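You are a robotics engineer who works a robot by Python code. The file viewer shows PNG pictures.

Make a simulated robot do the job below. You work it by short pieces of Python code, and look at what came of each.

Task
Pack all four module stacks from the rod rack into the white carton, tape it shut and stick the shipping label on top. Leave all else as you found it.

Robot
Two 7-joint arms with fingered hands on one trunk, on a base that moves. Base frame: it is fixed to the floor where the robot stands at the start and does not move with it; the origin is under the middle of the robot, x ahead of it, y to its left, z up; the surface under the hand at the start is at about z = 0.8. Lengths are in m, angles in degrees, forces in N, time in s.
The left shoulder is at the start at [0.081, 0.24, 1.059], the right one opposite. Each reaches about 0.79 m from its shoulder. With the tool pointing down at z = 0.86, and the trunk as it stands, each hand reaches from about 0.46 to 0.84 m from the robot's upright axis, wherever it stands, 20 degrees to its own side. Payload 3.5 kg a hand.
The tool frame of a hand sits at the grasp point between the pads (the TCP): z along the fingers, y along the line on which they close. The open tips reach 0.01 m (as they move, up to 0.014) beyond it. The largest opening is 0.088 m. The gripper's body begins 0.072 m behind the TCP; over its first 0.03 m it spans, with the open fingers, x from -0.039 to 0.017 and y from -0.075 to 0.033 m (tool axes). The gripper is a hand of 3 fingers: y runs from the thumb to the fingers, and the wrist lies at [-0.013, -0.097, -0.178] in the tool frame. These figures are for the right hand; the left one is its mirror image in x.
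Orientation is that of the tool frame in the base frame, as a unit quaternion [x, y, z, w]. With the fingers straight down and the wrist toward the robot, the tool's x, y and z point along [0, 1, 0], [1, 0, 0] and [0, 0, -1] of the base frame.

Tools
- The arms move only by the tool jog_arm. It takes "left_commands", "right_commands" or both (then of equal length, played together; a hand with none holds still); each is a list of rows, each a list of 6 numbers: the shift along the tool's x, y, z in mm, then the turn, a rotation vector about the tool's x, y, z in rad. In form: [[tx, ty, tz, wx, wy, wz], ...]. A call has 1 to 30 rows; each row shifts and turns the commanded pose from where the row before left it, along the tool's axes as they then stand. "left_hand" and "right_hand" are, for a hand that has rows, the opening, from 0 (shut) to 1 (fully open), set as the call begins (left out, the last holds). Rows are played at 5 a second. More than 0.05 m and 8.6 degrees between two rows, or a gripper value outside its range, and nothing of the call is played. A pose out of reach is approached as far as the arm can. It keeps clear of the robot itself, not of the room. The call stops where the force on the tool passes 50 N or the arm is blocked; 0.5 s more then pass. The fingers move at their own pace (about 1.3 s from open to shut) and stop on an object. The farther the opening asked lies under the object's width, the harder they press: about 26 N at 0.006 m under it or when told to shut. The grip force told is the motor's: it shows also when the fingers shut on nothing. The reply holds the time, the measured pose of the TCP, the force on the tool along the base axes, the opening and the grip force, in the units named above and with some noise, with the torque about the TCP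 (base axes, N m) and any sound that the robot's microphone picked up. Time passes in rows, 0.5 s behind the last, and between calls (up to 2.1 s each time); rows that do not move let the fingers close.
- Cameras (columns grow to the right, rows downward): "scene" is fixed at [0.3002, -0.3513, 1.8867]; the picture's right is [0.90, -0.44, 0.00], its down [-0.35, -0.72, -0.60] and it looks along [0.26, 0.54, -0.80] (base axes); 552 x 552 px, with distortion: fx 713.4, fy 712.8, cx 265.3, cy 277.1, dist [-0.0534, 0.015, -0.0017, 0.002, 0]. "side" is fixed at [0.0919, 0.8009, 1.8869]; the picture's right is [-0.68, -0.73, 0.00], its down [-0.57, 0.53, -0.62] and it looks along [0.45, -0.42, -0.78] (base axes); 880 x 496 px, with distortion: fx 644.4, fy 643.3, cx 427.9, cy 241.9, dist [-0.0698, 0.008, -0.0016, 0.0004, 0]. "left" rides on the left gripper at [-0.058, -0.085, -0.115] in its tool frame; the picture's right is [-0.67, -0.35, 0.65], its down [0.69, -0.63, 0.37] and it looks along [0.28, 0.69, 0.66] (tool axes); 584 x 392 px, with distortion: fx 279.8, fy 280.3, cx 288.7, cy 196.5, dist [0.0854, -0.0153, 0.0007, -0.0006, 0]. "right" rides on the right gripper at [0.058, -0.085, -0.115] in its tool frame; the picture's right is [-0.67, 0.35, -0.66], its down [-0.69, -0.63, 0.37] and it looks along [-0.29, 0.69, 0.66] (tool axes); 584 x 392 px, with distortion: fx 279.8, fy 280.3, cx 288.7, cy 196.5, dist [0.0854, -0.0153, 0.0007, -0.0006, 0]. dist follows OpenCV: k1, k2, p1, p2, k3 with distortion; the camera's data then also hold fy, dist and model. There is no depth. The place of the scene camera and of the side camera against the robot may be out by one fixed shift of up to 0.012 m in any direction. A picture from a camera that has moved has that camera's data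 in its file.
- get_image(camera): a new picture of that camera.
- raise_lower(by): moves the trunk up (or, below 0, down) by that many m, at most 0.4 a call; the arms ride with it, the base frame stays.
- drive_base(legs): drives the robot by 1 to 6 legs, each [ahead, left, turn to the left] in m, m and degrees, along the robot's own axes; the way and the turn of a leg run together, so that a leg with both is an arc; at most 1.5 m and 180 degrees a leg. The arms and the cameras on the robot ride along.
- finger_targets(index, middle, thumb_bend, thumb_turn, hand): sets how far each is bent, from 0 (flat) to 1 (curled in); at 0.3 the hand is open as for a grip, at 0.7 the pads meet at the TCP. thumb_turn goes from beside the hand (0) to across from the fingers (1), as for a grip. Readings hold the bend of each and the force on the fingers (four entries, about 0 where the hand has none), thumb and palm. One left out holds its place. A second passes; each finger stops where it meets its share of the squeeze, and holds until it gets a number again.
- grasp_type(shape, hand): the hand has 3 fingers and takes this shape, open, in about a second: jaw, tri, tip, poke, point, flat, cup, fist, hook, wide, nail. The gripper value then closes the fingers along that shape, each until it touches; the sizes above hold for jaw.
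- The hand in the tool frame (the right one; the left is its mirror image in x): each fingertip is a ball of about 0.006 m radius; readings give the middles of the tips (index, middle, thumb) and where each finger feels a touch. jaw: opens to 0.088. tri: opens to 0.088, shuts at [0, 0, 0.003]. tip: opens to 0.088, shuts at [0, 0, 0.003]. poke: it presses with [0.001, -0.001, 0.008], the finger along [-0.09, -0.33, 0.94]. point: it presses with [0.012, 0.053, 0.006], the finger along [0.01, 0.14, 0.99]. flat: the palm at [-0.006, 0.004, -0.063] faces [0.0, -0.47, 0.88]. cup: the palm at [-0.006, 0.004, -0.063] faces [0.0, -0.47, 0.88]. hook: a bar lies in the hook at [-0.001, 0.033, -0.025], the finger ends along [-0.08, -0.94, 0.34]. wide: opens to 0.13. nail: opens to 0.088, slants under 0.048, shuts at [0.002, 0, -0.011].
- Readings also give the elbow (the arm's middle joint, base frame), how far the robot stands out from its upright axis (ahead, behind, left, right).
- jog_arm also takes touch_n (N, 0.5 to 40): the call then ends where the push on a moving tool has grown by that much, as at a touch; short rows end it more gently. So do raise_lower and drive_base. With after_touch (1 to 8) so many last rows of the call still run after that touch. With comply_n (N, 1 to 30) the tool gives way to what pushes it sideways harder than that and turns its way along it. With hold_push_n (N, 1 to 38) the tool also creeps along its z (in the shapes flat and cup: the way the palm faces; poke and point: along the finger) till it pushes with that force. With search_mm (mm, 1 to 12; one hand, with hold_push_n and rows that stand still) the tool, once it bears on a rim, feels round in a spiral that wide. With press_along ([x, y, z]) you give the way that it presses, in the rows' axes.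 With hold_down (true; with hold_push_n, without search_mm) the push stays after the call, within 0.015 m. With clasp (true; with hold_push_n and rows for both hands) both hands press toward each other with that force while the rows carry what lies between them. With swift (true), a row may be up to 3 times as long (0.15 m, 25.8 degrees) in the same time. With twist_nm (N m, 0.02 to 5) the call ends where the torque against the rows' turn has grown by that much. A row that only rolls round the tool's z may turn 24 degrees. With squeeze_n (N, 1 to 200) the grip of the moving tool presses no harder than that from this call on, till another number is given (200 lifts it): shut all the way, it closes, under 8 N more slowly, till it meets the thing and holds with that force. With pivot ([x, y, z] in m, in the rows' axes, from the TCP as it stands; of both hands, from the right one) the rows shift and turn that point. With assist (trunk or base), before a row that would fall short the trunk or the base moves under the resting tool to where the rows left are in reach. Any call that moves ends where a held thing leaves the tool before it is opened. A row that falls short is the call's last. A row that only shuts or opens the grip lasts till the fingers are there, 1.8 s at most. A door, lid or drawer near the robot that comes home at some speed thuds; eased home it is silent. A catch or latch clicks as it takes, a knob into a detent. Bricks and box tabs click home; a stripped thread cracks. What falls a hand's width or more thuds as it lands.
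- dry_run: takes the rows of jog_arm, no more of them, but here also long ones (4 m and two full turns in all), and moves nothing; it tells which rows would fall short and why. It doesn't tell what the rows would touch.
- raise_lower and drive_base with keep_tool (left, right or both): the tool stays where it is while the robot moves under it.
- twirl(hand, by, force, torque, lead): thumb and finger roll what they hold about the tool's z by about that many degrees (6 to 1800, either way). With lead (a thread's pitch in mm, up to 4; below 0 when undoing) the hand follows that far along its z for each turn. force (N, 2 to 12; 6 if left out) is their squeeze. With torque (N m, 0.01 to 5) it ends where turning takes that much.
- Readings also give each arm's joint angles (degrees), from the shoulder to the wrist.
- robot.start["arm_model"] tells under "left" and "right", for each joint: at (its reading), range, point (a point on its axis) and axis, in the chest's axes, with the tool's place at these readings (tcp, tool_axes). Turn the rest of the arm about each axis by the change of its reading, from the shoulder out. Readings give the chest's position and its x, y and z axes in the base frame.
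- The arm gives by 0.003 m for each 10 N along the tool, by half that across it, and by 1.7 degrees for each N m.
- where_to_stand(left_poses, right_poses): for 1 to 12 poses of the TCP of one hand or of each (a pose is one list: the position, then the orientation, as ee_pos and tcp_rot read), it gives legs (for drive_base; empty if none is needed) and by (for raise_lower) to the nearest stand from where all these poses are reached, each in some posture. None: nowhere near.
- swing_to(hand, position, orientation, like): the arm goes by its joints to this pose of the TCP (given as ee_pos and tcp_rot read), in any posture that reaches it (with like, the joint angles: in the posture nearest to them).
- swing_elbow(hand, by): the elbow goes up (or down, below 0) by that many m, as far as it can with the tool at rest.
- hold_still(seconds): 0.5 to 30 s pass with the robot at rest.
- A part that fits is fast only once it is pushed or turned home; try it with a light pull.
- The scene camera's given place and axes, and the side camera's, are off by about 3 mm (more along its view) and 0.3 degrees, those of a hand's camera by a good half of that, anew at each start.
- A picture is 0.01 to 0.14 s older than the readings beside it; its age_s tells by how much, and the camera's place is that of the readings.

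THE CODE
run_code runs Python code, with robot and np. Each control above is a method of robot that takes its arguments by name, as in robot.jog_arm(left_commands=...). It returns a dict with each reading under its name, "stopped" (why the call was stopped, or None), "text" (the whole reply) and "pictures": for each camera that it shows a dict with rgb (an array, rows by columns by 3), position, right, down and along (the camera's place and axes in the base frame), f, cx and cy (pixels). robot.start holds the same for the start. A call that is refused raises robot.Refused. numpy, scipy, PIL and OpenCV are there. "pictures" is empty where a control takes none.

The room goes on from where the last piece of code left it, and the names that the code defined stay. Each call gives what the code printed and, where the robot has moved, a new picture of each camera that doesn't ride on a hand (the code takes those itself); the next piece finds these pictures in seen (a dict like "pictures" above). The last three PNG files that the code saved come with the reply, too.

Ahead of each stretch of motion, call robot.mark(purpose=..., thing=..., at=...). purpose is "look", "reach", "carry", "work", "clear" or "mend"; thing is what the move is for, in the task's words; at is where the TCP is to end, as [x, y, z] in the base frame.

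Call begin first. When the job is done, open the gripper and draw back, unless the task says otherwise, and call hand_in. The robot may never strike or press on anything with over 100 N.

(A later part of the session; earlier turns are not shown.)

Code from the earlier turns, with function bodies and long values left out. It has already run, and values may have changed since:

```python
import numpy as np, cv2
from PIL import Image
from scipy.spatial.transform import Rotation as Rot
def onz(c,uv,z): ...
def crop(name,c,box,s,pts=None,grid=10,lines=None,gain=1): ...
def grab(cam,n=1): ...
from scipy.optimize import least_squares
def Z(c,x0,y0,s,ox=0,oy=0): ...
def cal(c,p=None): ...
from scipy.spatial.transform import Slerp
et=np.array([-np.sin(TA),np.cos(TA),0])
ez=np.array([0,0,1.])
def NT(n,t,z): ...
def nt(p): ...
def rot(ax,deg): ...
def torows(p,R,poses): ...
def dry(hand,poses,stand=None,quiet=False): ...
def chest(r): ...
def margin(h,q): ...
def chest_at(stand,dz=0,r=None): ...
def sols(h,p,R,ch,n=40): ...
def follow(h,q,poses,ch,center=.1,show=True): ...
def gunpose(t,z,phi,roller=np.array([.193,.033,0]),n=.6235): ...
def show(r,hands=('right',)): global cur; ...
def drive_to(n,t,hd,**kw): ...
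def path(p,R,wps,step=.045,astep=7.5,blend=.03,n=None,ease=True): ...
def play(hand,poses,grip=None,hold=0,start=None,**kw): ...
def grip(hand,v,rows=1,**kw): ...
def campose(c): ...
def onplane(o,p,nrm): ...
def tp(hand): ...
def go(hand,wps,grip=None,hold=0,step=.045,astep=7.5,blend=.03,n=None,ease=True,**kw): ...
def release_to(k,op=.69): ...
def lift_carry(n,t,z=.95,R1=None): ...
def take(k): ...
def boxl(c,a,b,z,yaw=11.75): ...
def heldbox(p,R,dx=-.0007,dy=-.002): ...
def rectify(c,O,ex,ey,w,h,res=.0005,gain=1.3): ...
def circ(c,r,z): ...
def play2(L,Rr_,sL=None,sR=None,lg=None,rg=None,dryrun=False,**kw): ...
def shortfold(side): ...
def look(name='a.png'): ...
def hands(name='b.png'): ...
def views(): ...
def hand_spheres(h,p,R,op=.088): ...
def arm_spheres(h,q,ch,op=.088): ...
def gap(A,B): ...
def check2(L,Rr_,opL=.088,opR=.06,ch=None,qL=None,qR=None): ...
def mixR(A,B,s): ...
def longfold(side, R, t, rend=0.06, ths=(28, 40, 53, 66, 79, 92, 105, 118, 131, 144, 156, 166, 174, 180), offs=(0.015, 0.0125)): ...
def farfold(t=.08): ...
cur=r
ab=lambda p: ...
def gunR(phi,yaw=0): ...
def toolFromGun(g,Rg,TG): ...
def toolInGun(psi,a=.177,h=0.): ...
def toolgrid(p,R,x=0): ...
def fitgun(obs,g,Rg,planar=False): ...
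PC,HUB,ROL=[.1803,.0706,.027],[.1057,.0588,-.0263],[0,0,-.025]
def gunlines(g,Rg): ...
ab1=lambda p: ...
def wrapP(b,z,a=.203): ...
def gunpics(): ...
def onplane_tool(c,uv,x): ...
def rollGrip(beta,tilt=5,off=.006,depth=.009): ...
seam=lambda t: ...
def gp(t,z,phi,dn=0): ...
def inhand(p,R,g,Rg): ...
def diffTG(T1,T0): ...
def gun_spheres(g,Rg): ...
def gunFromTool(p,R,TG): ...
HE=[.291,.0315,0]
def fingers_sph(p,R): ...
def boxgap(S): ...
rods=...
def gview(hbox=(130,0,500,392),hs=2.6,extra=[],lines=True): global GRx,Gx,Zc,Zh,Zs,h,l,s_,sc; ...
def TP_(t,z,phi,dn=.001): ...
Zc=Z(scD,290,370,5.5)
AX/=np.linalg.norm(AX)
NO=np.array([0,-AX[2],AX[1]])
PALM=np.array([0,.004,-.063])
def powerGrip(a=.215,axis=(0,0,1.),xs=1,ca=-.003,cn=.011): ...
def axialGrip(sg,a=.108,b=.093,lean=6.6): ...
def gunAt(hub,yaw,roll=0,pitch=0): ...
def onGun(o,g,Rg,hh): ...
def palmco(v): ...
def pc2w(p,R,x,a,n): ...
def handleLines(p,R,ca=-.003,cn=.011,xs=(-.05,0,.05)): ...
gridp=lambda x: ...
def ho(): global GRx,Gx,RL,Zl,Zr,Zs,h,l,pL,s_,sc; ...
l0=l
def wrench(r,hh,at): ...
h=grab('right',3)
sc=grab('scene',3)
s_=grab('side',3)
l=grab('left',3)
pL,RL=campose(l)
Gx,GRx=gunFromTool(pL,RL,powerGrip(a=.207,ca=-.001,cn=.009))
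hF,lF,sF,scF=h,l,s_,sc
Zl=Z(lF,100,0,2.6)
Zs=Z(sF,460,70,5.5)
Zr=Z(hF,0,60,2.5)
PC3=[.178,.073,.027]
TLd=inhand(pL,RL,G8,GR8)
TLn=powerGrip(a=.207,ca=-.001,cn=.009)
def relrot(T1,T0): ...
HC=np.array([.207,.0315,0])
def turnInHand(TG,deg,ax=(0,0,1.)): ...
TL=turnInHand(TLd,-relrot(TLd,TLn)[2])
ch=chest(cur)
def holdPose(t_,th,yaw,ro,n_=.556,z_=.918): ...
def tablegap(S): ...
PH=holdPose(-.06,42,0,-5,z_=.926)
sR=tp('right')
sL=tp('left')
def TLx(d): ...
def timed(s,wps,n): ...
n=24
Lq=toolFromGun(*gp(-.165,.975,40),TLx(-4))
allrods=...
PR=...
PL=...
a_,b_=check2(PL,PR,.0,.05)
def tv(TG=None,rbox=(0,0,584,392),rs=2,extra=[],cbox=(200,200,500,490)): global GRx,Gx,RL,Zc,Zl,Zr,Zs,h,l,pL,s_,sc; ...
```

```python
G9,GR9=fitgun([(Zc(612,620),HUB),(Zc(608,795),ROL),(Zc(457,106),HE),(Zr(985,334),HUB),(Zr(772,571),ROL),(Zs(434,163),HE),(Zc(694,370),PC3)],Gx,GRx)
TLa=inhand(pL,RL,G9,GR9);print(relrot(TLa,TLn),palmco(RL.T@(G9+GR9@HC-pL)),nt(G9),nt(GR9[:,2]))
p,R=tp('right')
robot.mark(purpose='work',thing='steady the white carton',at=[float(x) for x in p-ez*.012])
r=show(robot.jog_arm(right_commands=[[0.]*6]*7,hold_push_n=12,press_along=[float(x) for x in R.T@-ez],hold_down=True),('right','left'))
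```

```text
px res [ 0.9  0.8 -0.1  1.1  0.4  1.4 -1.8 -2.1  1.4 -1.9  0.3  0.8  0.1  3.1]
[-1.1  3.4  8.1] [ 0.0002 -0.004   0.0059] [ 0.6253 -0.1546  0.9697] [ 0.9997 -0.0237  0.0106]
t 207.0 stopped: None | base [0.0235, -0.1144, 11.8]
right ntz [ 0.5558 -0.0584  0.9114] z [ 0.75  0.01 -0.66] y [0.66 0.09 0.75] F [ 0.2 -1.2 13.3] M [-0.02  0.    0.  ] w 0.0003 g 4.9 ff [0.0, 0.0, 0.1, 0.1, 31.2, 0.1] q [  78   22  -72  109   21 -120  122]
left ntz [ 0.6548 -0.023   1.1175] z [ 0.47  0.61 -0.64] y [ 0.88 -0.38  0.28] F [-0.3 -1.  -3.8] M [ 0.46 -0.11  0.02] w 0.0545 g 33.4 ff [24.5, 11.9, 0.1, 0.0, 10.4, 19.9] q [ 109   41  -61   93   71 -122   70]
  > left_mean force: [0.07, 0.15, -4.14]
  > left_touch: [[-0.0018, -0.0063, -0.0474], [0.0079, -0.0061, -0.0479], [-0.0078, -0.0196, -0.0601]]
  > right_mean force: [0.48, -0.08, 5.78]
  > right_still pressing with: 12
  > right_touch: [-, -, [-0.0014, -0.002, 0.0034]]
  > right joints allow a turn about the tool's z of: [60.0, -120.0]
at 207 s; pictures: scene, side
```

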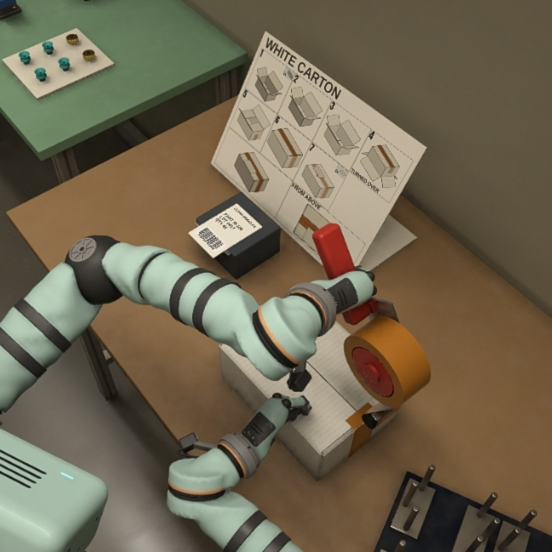

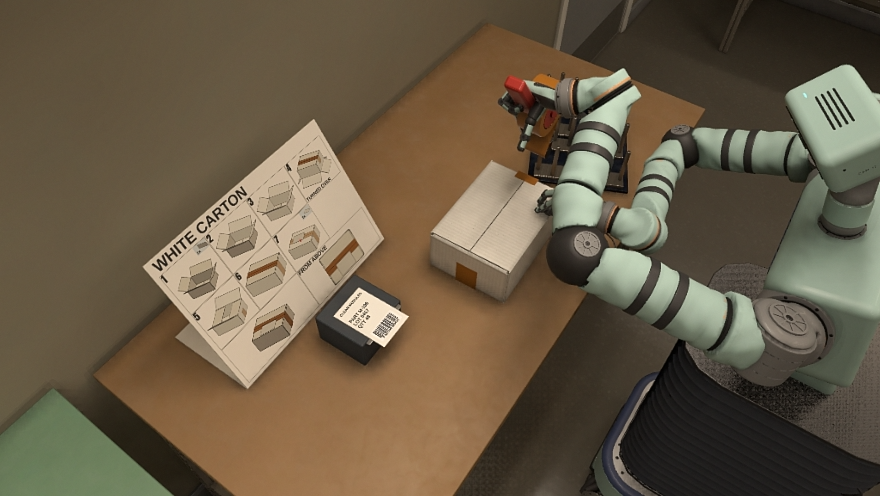

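```python
def TLv(ra,rb,rh,hc=(0.001,-.004,.007)):
    """tool in gun, gun turned by (ra,rb,rh) deg from the nominal seat, handle centre at hc in palm coords"""
    Q=Rot.from_rotvec(np.radians([ra,rb,rh])).as_matrix();Rt=Q.T@TLn[1]
    return HC-Rt@(PALM+[hc[0],0,0]+AX*hc[1]+NO*hc[2]),Rt
print(relrot(TLv(.3,4,5.5),TLn))
TL=TLv(.3,4,5.5)
sL=tp('left')
W=[toolFromGun(*gp(-.163,.945,15),TL),toolFromGun(*gp(-.161,.90,6),TL),toolFromGun(*gp(-.16,.862,4),TL)]
PL=path(*sL,W,step=.03,astep=6,blend=.015)
w,m,q=follow('left',np.array(cur['left_joint angles']),PL,chest(cur),show=False)
SR=arm_spheres('right',np.array(cur['right_joint angles']),chest(cur),0)
print(len(PL),w,m,[gap(arm_spheres('left',x,chest(cur),0),SR)[0] for x in q],[boxgap(gun_spheres(*gunFromTool(*P,TLv(.3,4,8)))) for P in PL],min(gap(gun_spheres(*gunFromTool(*P,TLv(.3,4,2))),rods) for P in PL))
rr=dry('left',PL)
if 'every row is in reach' in rr['text']:
    robot.mark(purpose='reach',thing='tape gun: roller to the end wall',at=[float(x) for x in PL[-1][0]])
    r=play('left',PL,start=sL,hold=2);show(r);tv(cbox=(250,260,520,540))
```

```text
[0.3 4.  5.5]
8 1.823511809457312e-11 38.352858320849506 [0.115, 0.117, 0.121, 0.126, 0.123, 0.105, 0.084, 0.075] [0.0512, 0.0443, 0.0386, 0.0341, 0.0215, 0.0092, 0.0083, 0.008] (0.018, 8, 0)
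every row is in reach
left fingertips at the last pose, as now bent (base frame): [[0.647, -0.035, 1.063], [0.647, -0.034, 1.074], [0.604, 0.017, 1.053]]
t 210.1 stopped: None | base [0.0235, -0.1144, 11.8]
left ntz [ 0.655  -0.1286  1.0559] z [ 0.45  0.87 -0.18] y [ 0.89 -0.46  0.02] F [ 0.2 -0.5 -4.2] M [ 0.33 -0.1  -0.01] w 0.0546 g 31.2 ff [23.0, 12.3, 0.0, 0.0, 10.5, 16.6] q [ 113   15  -80   69   64 -128   58]
  > left_mean force: [0.13, 0.03, -4.32]
  > left_touch: [[-0.0017, -0.0066, -0.047], [0.0077, -0.0059, -0.0494], [-0.0074, -0.0199, -0.0594]]
  > right_mean force: [-0.72, -1.06, 11.91]
  > right_still pressing with: 12
  > left joints allow a turn about the tool's z of: [60.0, -60.0]
t 210.1 stopped: None | base [0.0235, -0.1144, 11.8]
right ntz [ 0.5543 -0.0612  0.9112] z [ 0.75  0.01 -0.66] y [0.66 0.09 0.75] F [-0.4 -0.9 10.6] M [ 0.02 -0.02 -0.03] w 0.0003 g 5.1 ff [0.0, 0.0, 0.1, 0.1, 0.1, 0.1] q [  78   22  -72  109   21 -120  122]
  > left_mean force: [0.13, 0.03, -4.32]
  > left_touch: [[-0.0017, -0.0066, -0.047], [0.0077, -0.0059, -0.0494], [-0.0074, -0.0199, -0.0594]]
  > right_mean force: [-0.72, -1.06, 11.91]
  > right_still pressing with: 12
  > left joints allow a turn about the tool's z of: [60.0, -60.0]
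model roller [ 0.6278 -0.1626  0.858 ] axis [1.    0.024 0.004] phi 4.1
at 210 s; pictures: scene, side, a.png, b.png, c.png
```

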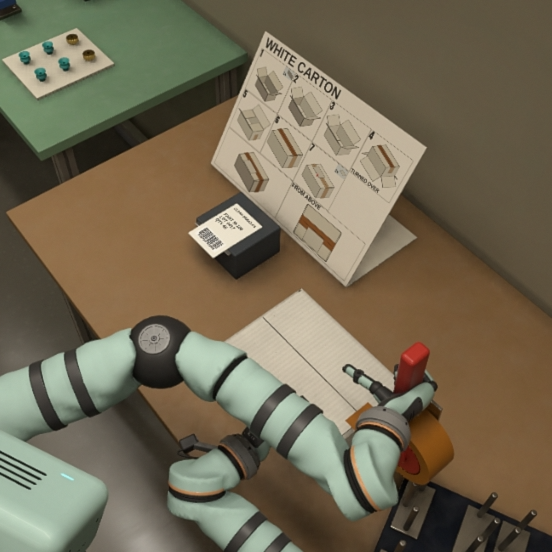

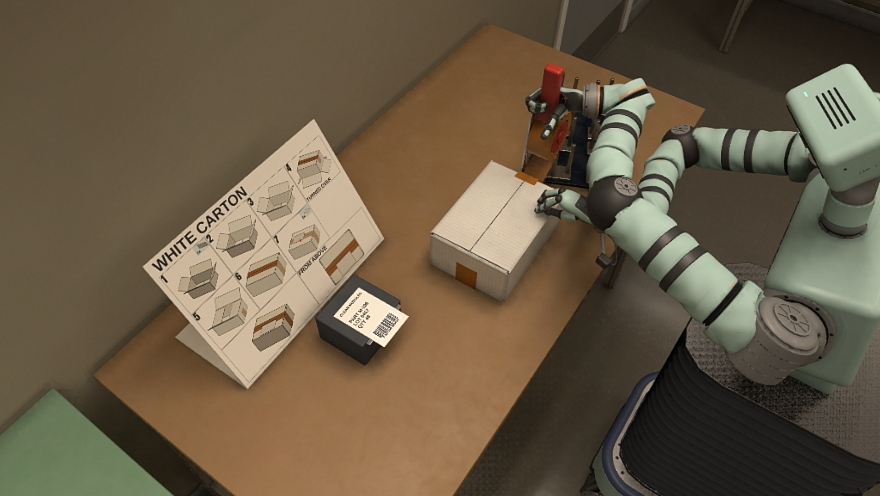

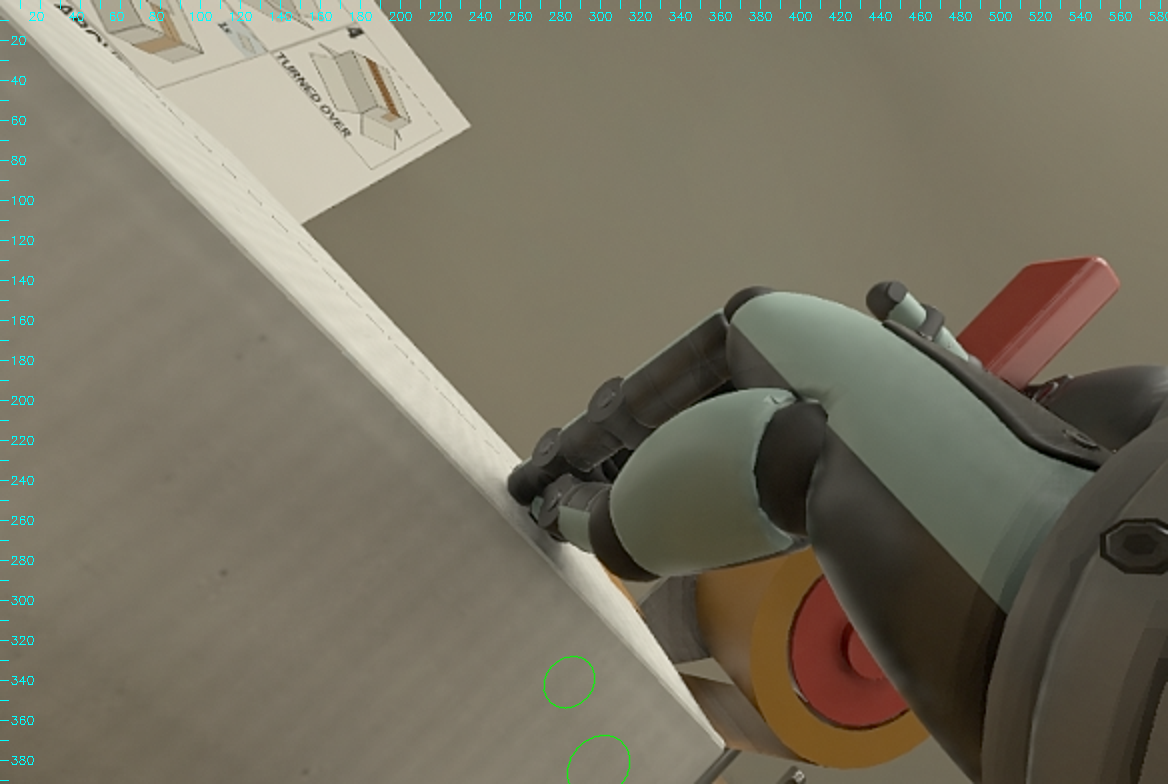

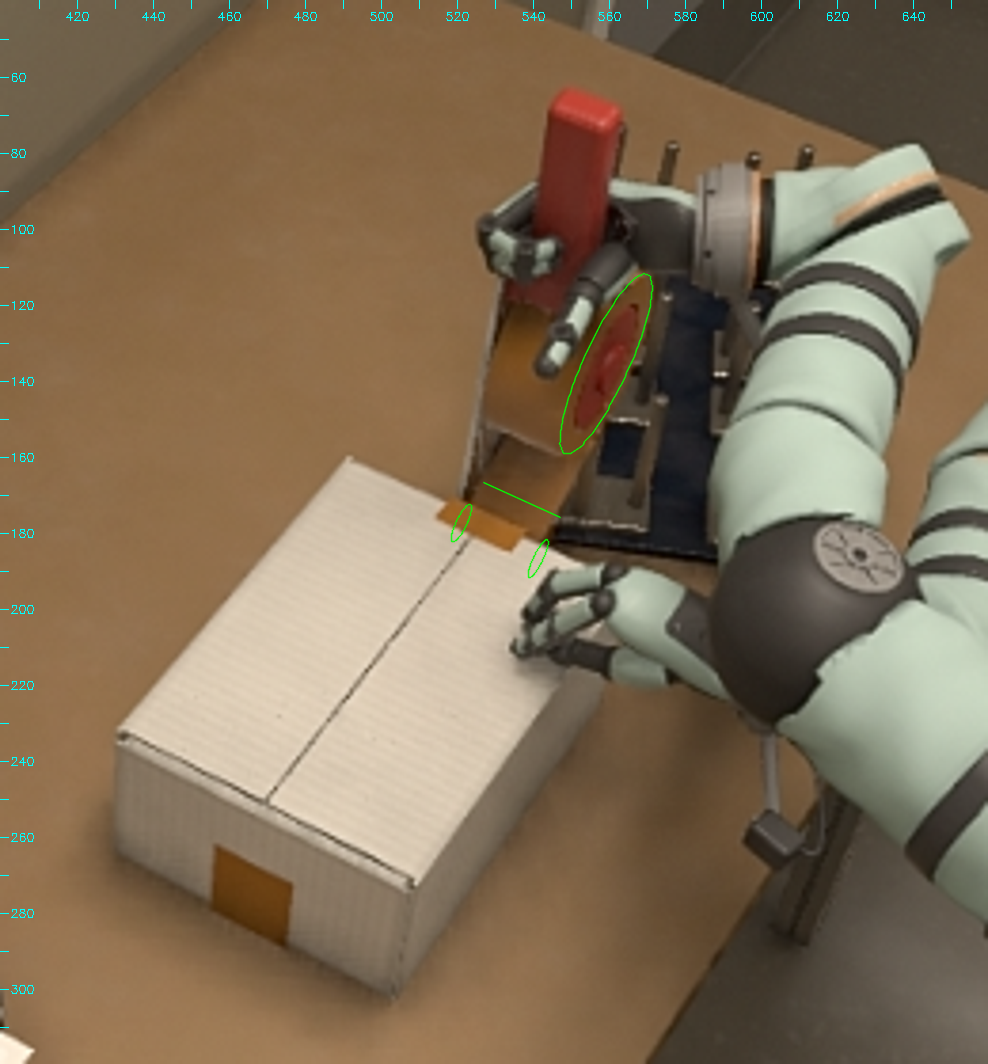

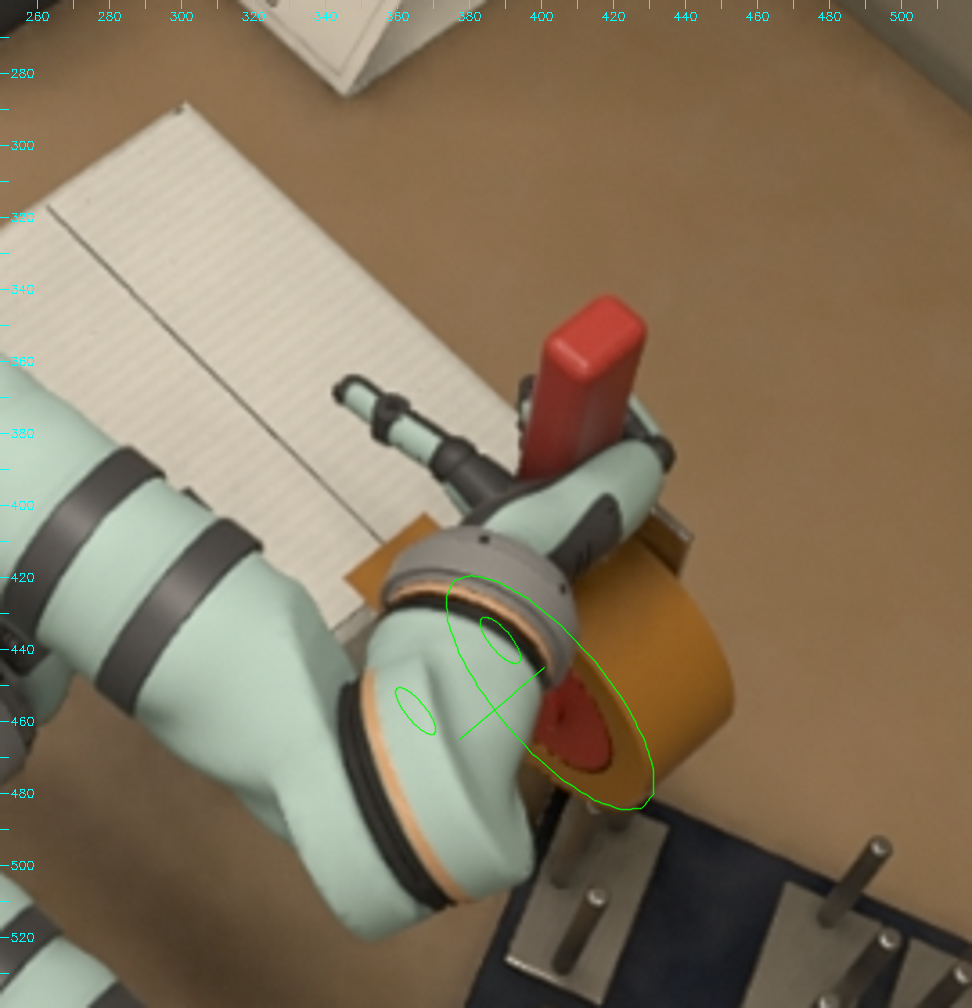

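```python
def hubedge(c):
    im=cv2.GaussianBlur(np.asarray(c['rgb']).astype(np.float32),(0,0),1.0)
    m=((im[...,0]>1.75*im[...,1])&(im[...,2]>.62*im[...,1])&(im[...,0]>.45*np.median(im[2:20,380:440,0]))).astype(np.uint8);m[110:]=0
    n_,lab=cv2.connectedComponents(m);k=np.bincount(lab[2:20,380:440].ravel())[1:].argmax()+1
    ct=max(cv2.findContours((lab==k).astype(np.uint8),cv2.RETR_EXTERNAL,cv2.CHAIN_APPROX_NONE)[0],key=len)[:,0].astype(float)
    return ct[(ct[:,1]>2)&(ct[:,0]<580)][::4]
def rays_tool(c,uv):
    cc=cal(c);p,R=campose(c);O=np.array(cc['position']);D=np.array([onz(cc,u,O[2]+(1 if False else 0)+0) for u in uv]) if False else None
    K=np.array([[cc['f'],0,cc['cx']],[0,cc.get('fy',cc['f']),cc['cy']],[0,0,1]]);xy=cv2.undistortPoints(uv.reshape(-1,1,2),K,np.array(cc['dist']))[:,0]
    D=xy[:,:1]*np.array(cc['right'])+xy[:,1:]*np.array(cc['down'])+np.array(cc['along'])
    return R.T@(O-p),D@R
def hubpts(c,TG):
    O,D=rays_tool(c,hubedge(c));O=TG[0]+TG[1]@O;D=D@TG[1].T;return O[:2]+D[:,:2]*((-.024-O[2])/D[:,2:3])
X=hubpts(lF,TLd);s0=least_squares(lambda v:np.linalg.norm(X-v[:2],axis=1)-v[2],[.1057,.0588,.036],loss='soft_l1',f_scale=.0003);print('ref circle',s0.x,len(X),np.abs(s0.fun).mean())
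HUBfit=s0.x
ref=relrot(TLd,TLn);hcd=palmco(TLd[1].T@(HC-TLd[0]))
def give(c,ra=None):
    O0,D0=rays_tool(c,hubedge(c))
    def res(v):
        TG=TLv(ref[0] if ra is None else ra,v[0],v[1],hcd);O=TG[0]+TG[1]@O0;D=D0@TG[1].T;X=O[:2]+D[:,:2]*((-.024-O[2])/D[:,2:3])
        return (np.linalg.norm(X-HUBfit[:2],axis=1)-HUBfit[2])*1000
    s=least_squares(res,[4,4],loss='soft_l1',f_scale=.3);return s.x.round(1),round(float(np.abs(s.fun).mean()),2)
print(ref,hcd,give(lF),give(l0),give(l))
crop('a.png',cal(l),(100,0,584,392),2.2,gain=1.5)
a=np.array(Image.open('a.png'))
for u,v in hubedge(l): cv2.circle(a,(int((u-100+.5)*2.2),int((v+.5)*2.2)),2,(0,255,0),-1)
Image.fromarray(a).save('a.png')
```

```text
ref circle [0.1039 0.0575 0.0352] 83 0.0019400300434769344
[1.8 4.6 6.4] [ 0.0021 -0.0042  0.0074] (array([2.5, 5.9]), 1.92) (array([-6.9, -1.6]), 1.35) (array([1.9, 5.8]), 1.2)
at 210 s; pictures: a.png
```

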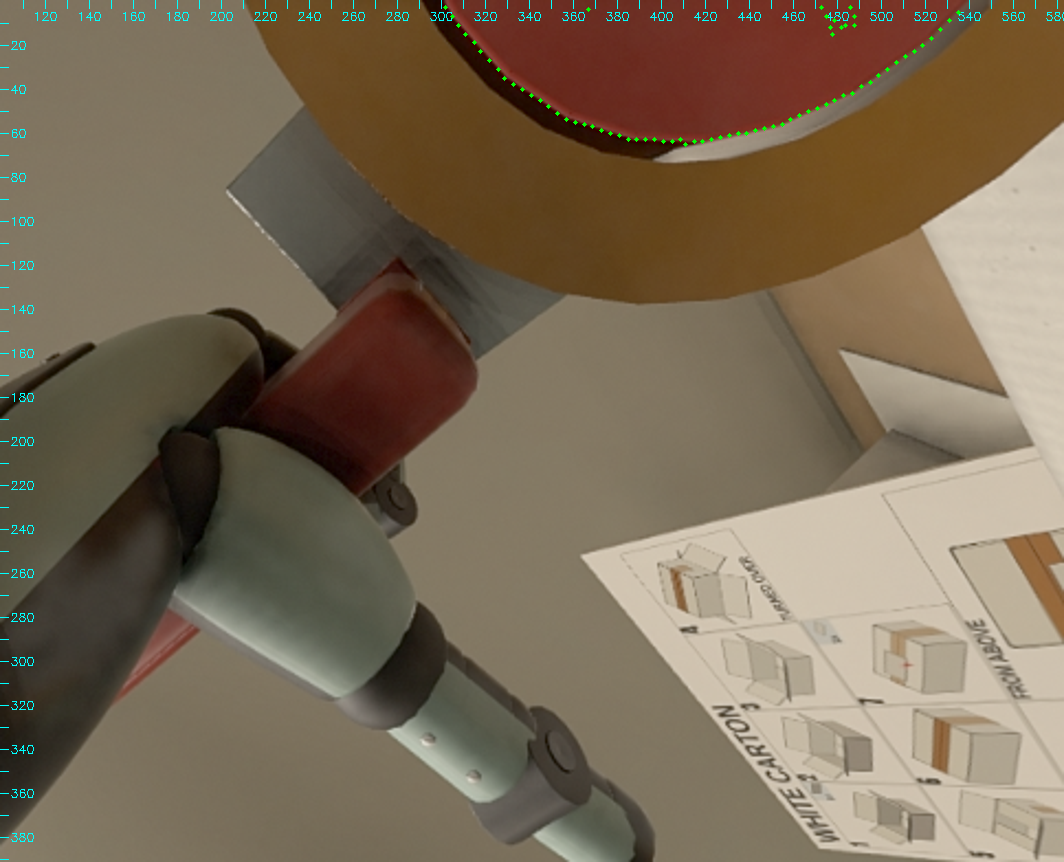

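```python
def hubedge(c):
    im=cv2.GaussianBlur(np.asarray(c['rgb']).astype(np.float32),(0,0),1.0)
    m=((im[...,0]>1.6*im[...,1])&(im[...,2]>.62*im[...,1])&(im[...,0]>.55*np.median(im[2:15,380:440,0]))).astype(np.uint8);m[110:]=0
    m=cv2.morphologyEx(m,cv2.MORPH_OPEN,np.ones((5,5),np.uint8))
    n_,lab=cv2.connectedComponents(m);k=np.bincount(lab[2:15,380:440].ravel(),minlength=2)[1:].argmax()+1
    ys,xs=np.nonzero(lab==k);hull=cv2.convexHull(np.column_stack([xs,ys]).astype(np.int32));mm=np.zeros_like(m);cv2.fillConvexPoly(mm,hull,1)
    ct=max(cv2.findContours(mm,cv2.RETR_EXTERNAL,cv2.CHAIN_APPROX_NONE)[0],key=len)[:,0].astype(float)
    return ct[(ct[:,1]>3)&(ct[:,0]<580)][::4]
X=hubpts(lF,TLd);s0=least_squares(lambda v:np.linalg.norm(X-v[:2],axis=1)-v[2],[.1057,.0588,.036],loss='soft_l1',f_scale=.0003,x_scale=.01);HUBfit=s0.x;print(HUBfit,np.abs(s0.fun).mean())
print(give(lF),give(l0),give(l))
TL=TLv(1,4.3,6.0)
g0_=gunFromTool(pL,RL,TL);print(nt(g0_[0]))
def GP(t,z,phi,rh,dn=0.,rb=4.3): return toolFromGun(*gp(t,z,phi,dn),TLv(1,rb,rh))
W=[GP(-.152,.857,4,6),GP(-.1445,.857,3.5,6),GP(-.1445,.857,3.5,4),GP(-.1445,.857,3.5,2),GP(-.1445,.857,3.5,0)]
robot.mark(purpose='work',thing='tape the carton shut',at=[float(x) for x in W[-1][0]])
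r=play('left',W,start=(pL,RL),hold=3);Pc=W[-1]
l=grab('left',2);print(give(l),nt(np.array(r['left_mean force'])).round(2),nt(np.array(r['right_mean force'])).round(2))
```

```text
[0.1102 0.0543 0.0287] 0.0011969171967274852
(array([3.6, 6.2]), 1.19) (array([5.3, 1.9]), 0.3) (array([-0.1,  6.5]), 0.99)
[ 0.6283 -0.1607  0.8581]
t 211.8 stopped: None | base [0.0236, -0.1144, 11.8]
left ntz [ 0.6543 -0.1133  1.0598] z [ 0.45  0.89 -0.1 ] y [ 0.89 -0.46 -0.04] F [ 0.4 -3.  -3.2] M [-0.19 -0.19  0.16] w 0.0551 g 30.2 ff [24.5, 15.0, 0.0, 0.0, 11.8, 9.1] q [ 113   17  -80   73   64 -131   55]
  > left_mean force: [0.46, -1.97, -4.08]
  > left_touch: [[-0.0088, 0.0191, -0.0597], [0.0076, -0.0059, -0.0471], [-0.0077, -0.02, -0.0616]]
  > right_mean force: [-0.87, -0.38, 11.67]
  > right_still pressing with: 12
  > left joints allow a turn about the tool's z of: [60.0, -60.0]
(array([2.2, 0.6]), 0.63) [ 0.05 -2.02 -4.08] [-0.93 -0.2  11.67]
at 212 s; pictures: scene, side
```

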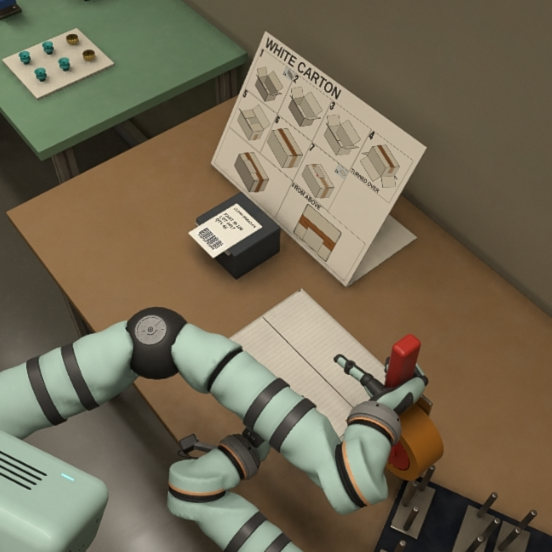

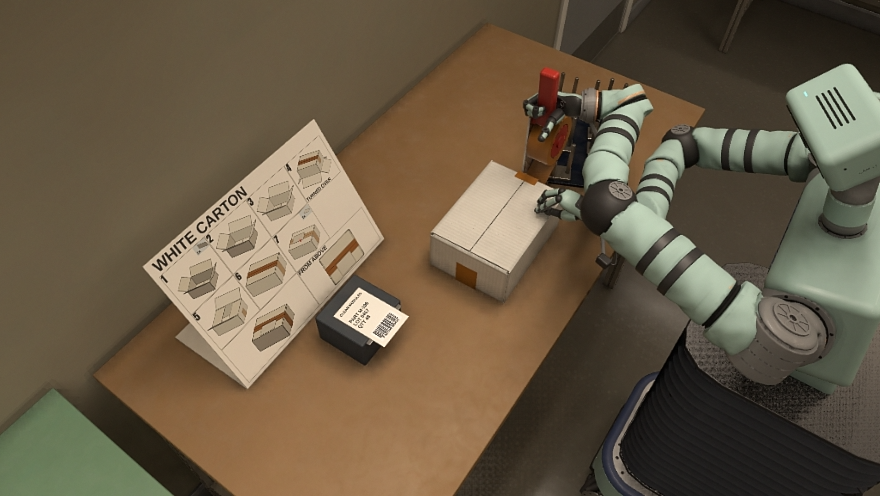

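```python
def step(W,hold=2,**kw):
    global Pc,r,l
    r=play('left',W,start=Pc,hold=hold,**kw);Pc=W[-1]
    l=grab('left',2);print('give',give(l),'F',nt(np.array(r.get('left_mean force',r['left_force']))).round(2),'right',nt(np.array(r.get('right_mean force',r['right_force']))).round(2))
    return r
for rh in (-3,-5.5):
    step([GP(-.1445,.857,3.5,rh+1.3),GP(-.1445,.857,3.5,rh)])
    if 'rip' in r['text']: break
```

```text
t 212.9 stopped: None | base [0.0235, -0.1144, 11.8]
left ntz [ 0.6538 -0.1121  1.0631] z [ 0.45  0.89 -0.05] y [ 0.89 -0.45 -0.06] F [-0.1 -4.1 -3.5] M [-0.29 -0.18  0.17] w 0.0551 g 30.7 ff [25.2, 15.0, 0.1, 0.0, 12.6, 8.4] q [ 113   17  -81   73   64 -131   54]
  > left_mean force: [0.95, -3.13, -4.35]
  > left_touch: [[-0.0088, 0.019, -0.0609], [0.0082, -0.0056, -0.0482], [-0.0079, -0.0198, -0.0605]]
  > right_mean force: [-0.75, -0.18, 11.87]
  > right_still pressing with: 12
  > left joints allow a turn about the tool's z of: [60.0, -60.0]
give (array([ 4.1, -2.3]), 0.49) F [ 0.3  -3.26 -4.35] right [-0.77 -0.02 11.87]
at 213 s; pictures: scene, side
```

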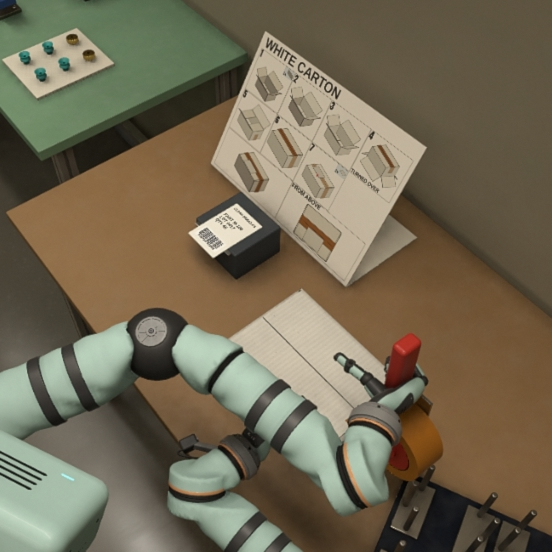

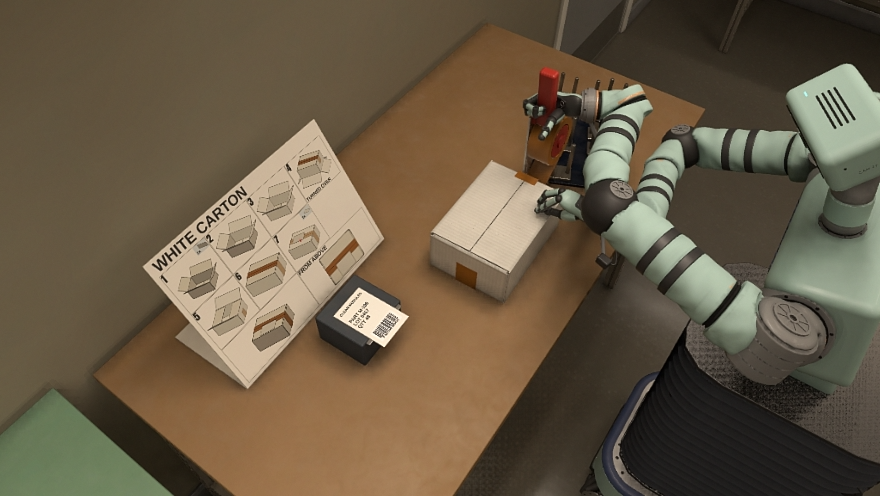

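```python
for rh in (-5.5,-7.5):
    step([GP(-.1445,.857,3.5,rh+1.2),GP(-.1445,.857,3.5,rh)])
    if 'heard' in r['text']: break
print(rh)
tv(TLv(1,4.3,rh+.7),cbox=(250,260,520,540))
```

```text
t 213.7 stopped: None | base [0.0235, -0.1144, 11.8]
left ntz [ 0.6535 -0.1131  1.0645] z [ 0.46  0.89 -0.02] y [ 0.89 -0.46 -0.07] F [ 0.7 -3.3 -4.3] M [-0.44 -0.21  0.21] w 0.0551 g 33.9 ff [26.5, 16.8, 0.0, 0.1, 13.3, 10.7] q [ 113   17  -82   73   63 -131   52]
  > left_mean force: [1.47, -3.51, -4.18]
  > left_touch: [[-0.0083, 0.0186, -0.0616], [0.0079, -0.0066, -0.0481], [-0.0082, -0.0201, -0.0616]]
  > right_mean force: [-1.16, 0.24, 11.81]
  > right_still pressing with: 12
  > left joints allow a turn about the tool's z of: [60.0, -60.0]
give (array([-47.7,  -6.6]), 0.0) F [ 0.73 -3.74 -4.18] right [-1.09  0.47 11.81]
t 214.6 stopped: None | base [0.0235, -0.1144, 11.8]
left ntz [ 0.6523 -0.1135  1.0666] z [0.45 0.89 0.01] y [ 0.89 -0.45 -0.09] F [ 0.8 -4.  -4.8] M [-0.5  -0.23  0.25] w 0.0551 g 36.6 ff [28.2, 18.1, 0.0, 0.0, 14.1, 13.2] q [ 113   17  -82   73   63 -131   51]
  > left_mean force: [1.05, -3.82, -4.43]
  > left_touch: [[-0.0092, 0.0189, -0.0619], [0.0083, -0.0077, -0.0478], [-0.0086, -0.0205, -0.0609]]
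  > right_mean force: [-0.82, 0.44, 11.72]
  > right_still pressing with: 12
  > left joints allow a turn about the tool's z of: [60.0, -60.0]
  > heard: rip
give (array([ 3.8, -6.5]), 0.21) F [ 0.25 -3.95 -4.43] right [-0.71  0.6  11.72]
-7.5
model roller [ 0.6241 -0.1482  0.8582] axis [ 0.999  0.04  -0.002] phi 4.0
at 215 s; pictures: scene, side, a.png, b.png, c.png
```

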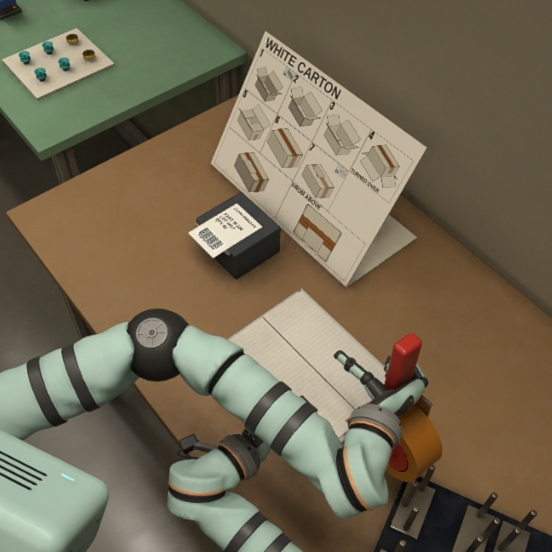

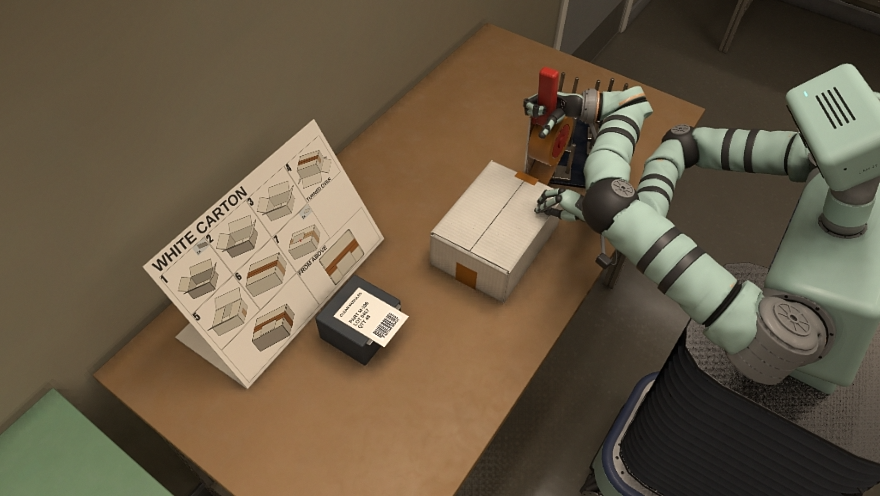

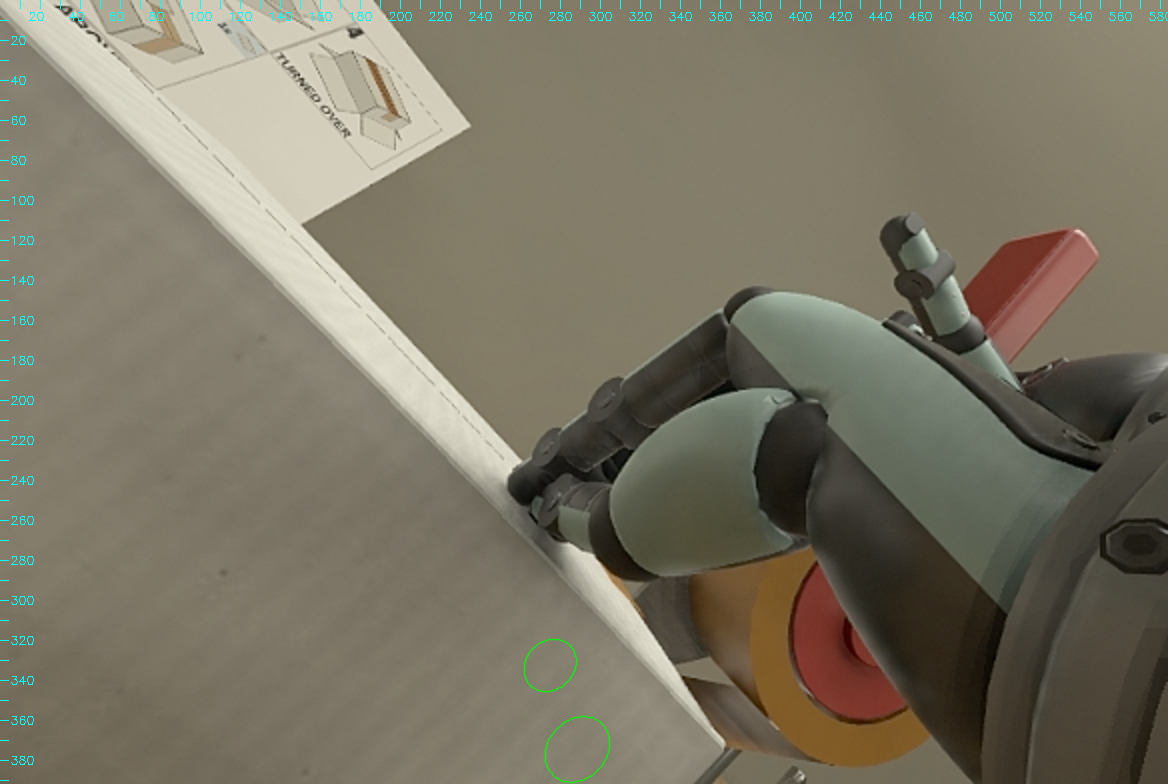

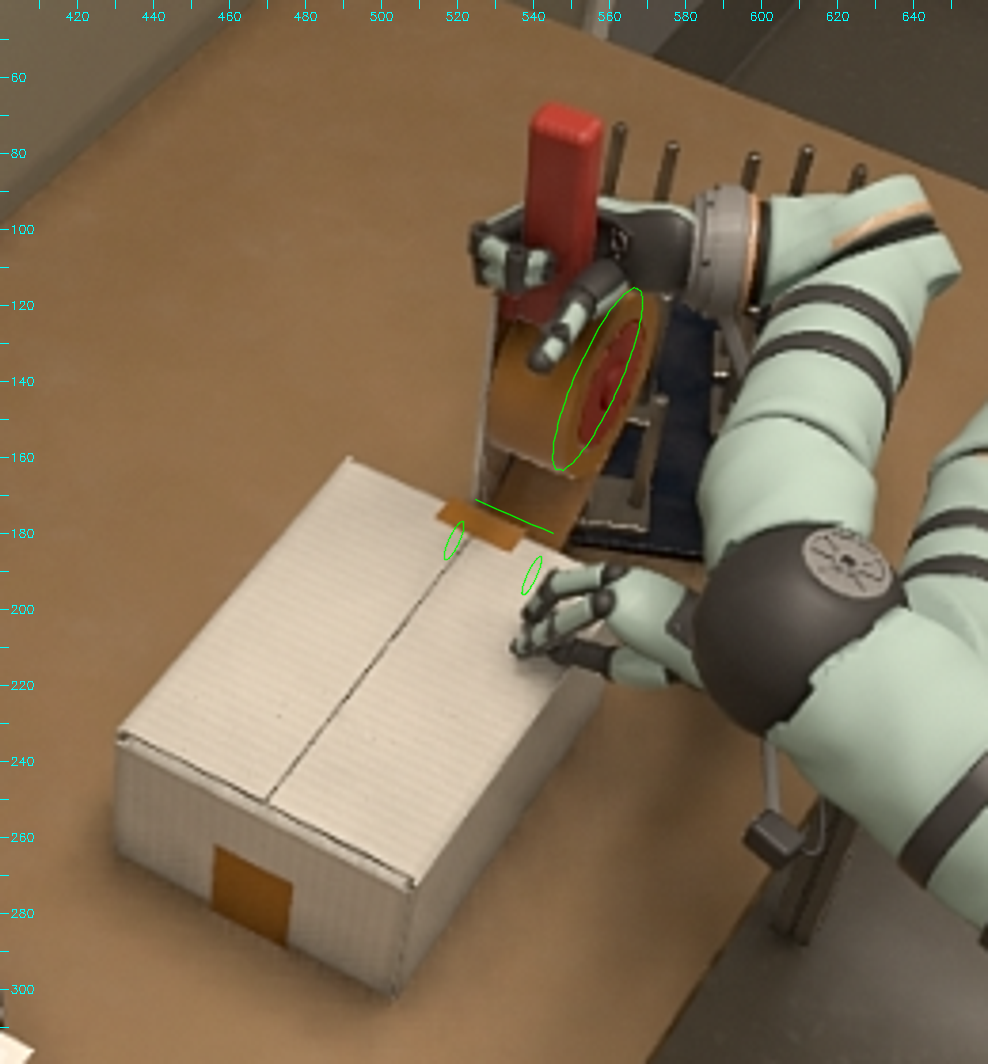

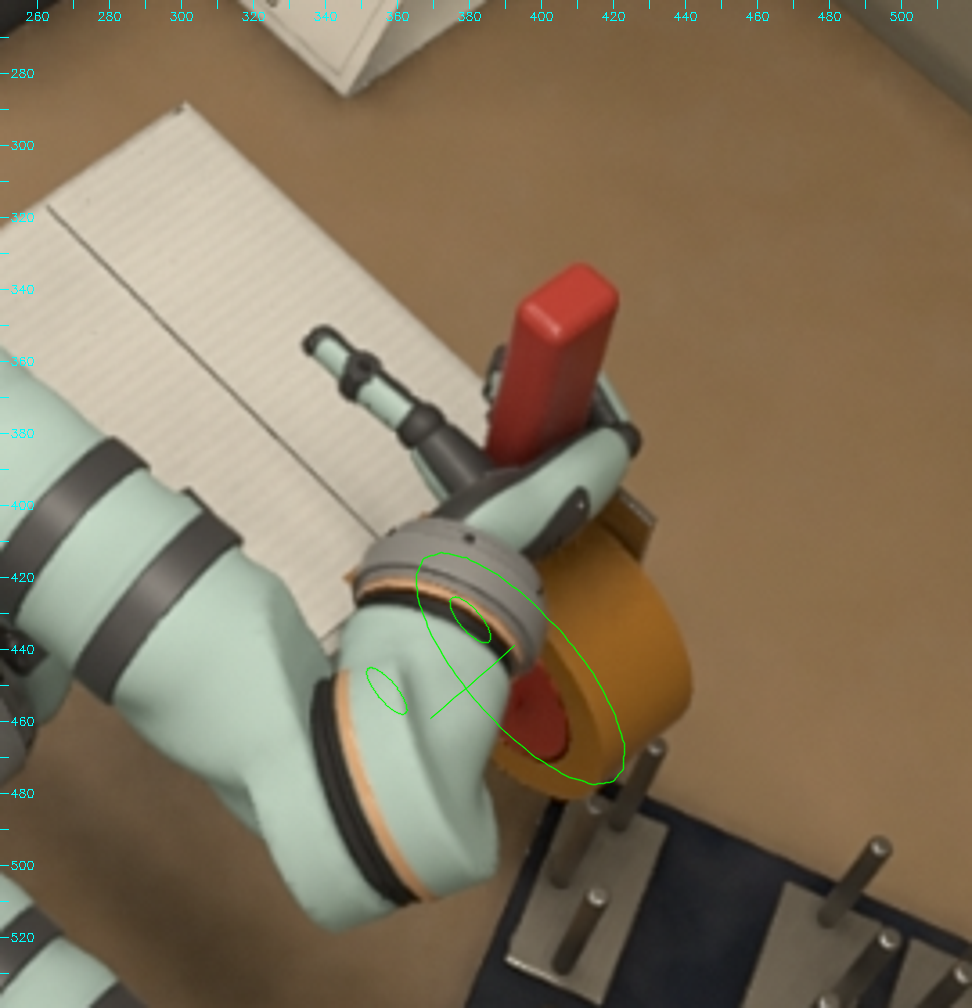

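```python
hG=grab('right',4);scG=grab('scene',6);sG=grab('side',6);lG=grab('left',3)
crop('a.png',cal(sG),(505,55,595,200),7.5,gain=1.6)
crop('b.png',cal(lG),(100,0,584,392),2.2,gain=1.5)
crop('c.png',cal(hG),(290,250,490,392),5.5,gain=1.6)
```

```text
at 215 s; pictures: a.png, b.png, c.png
```

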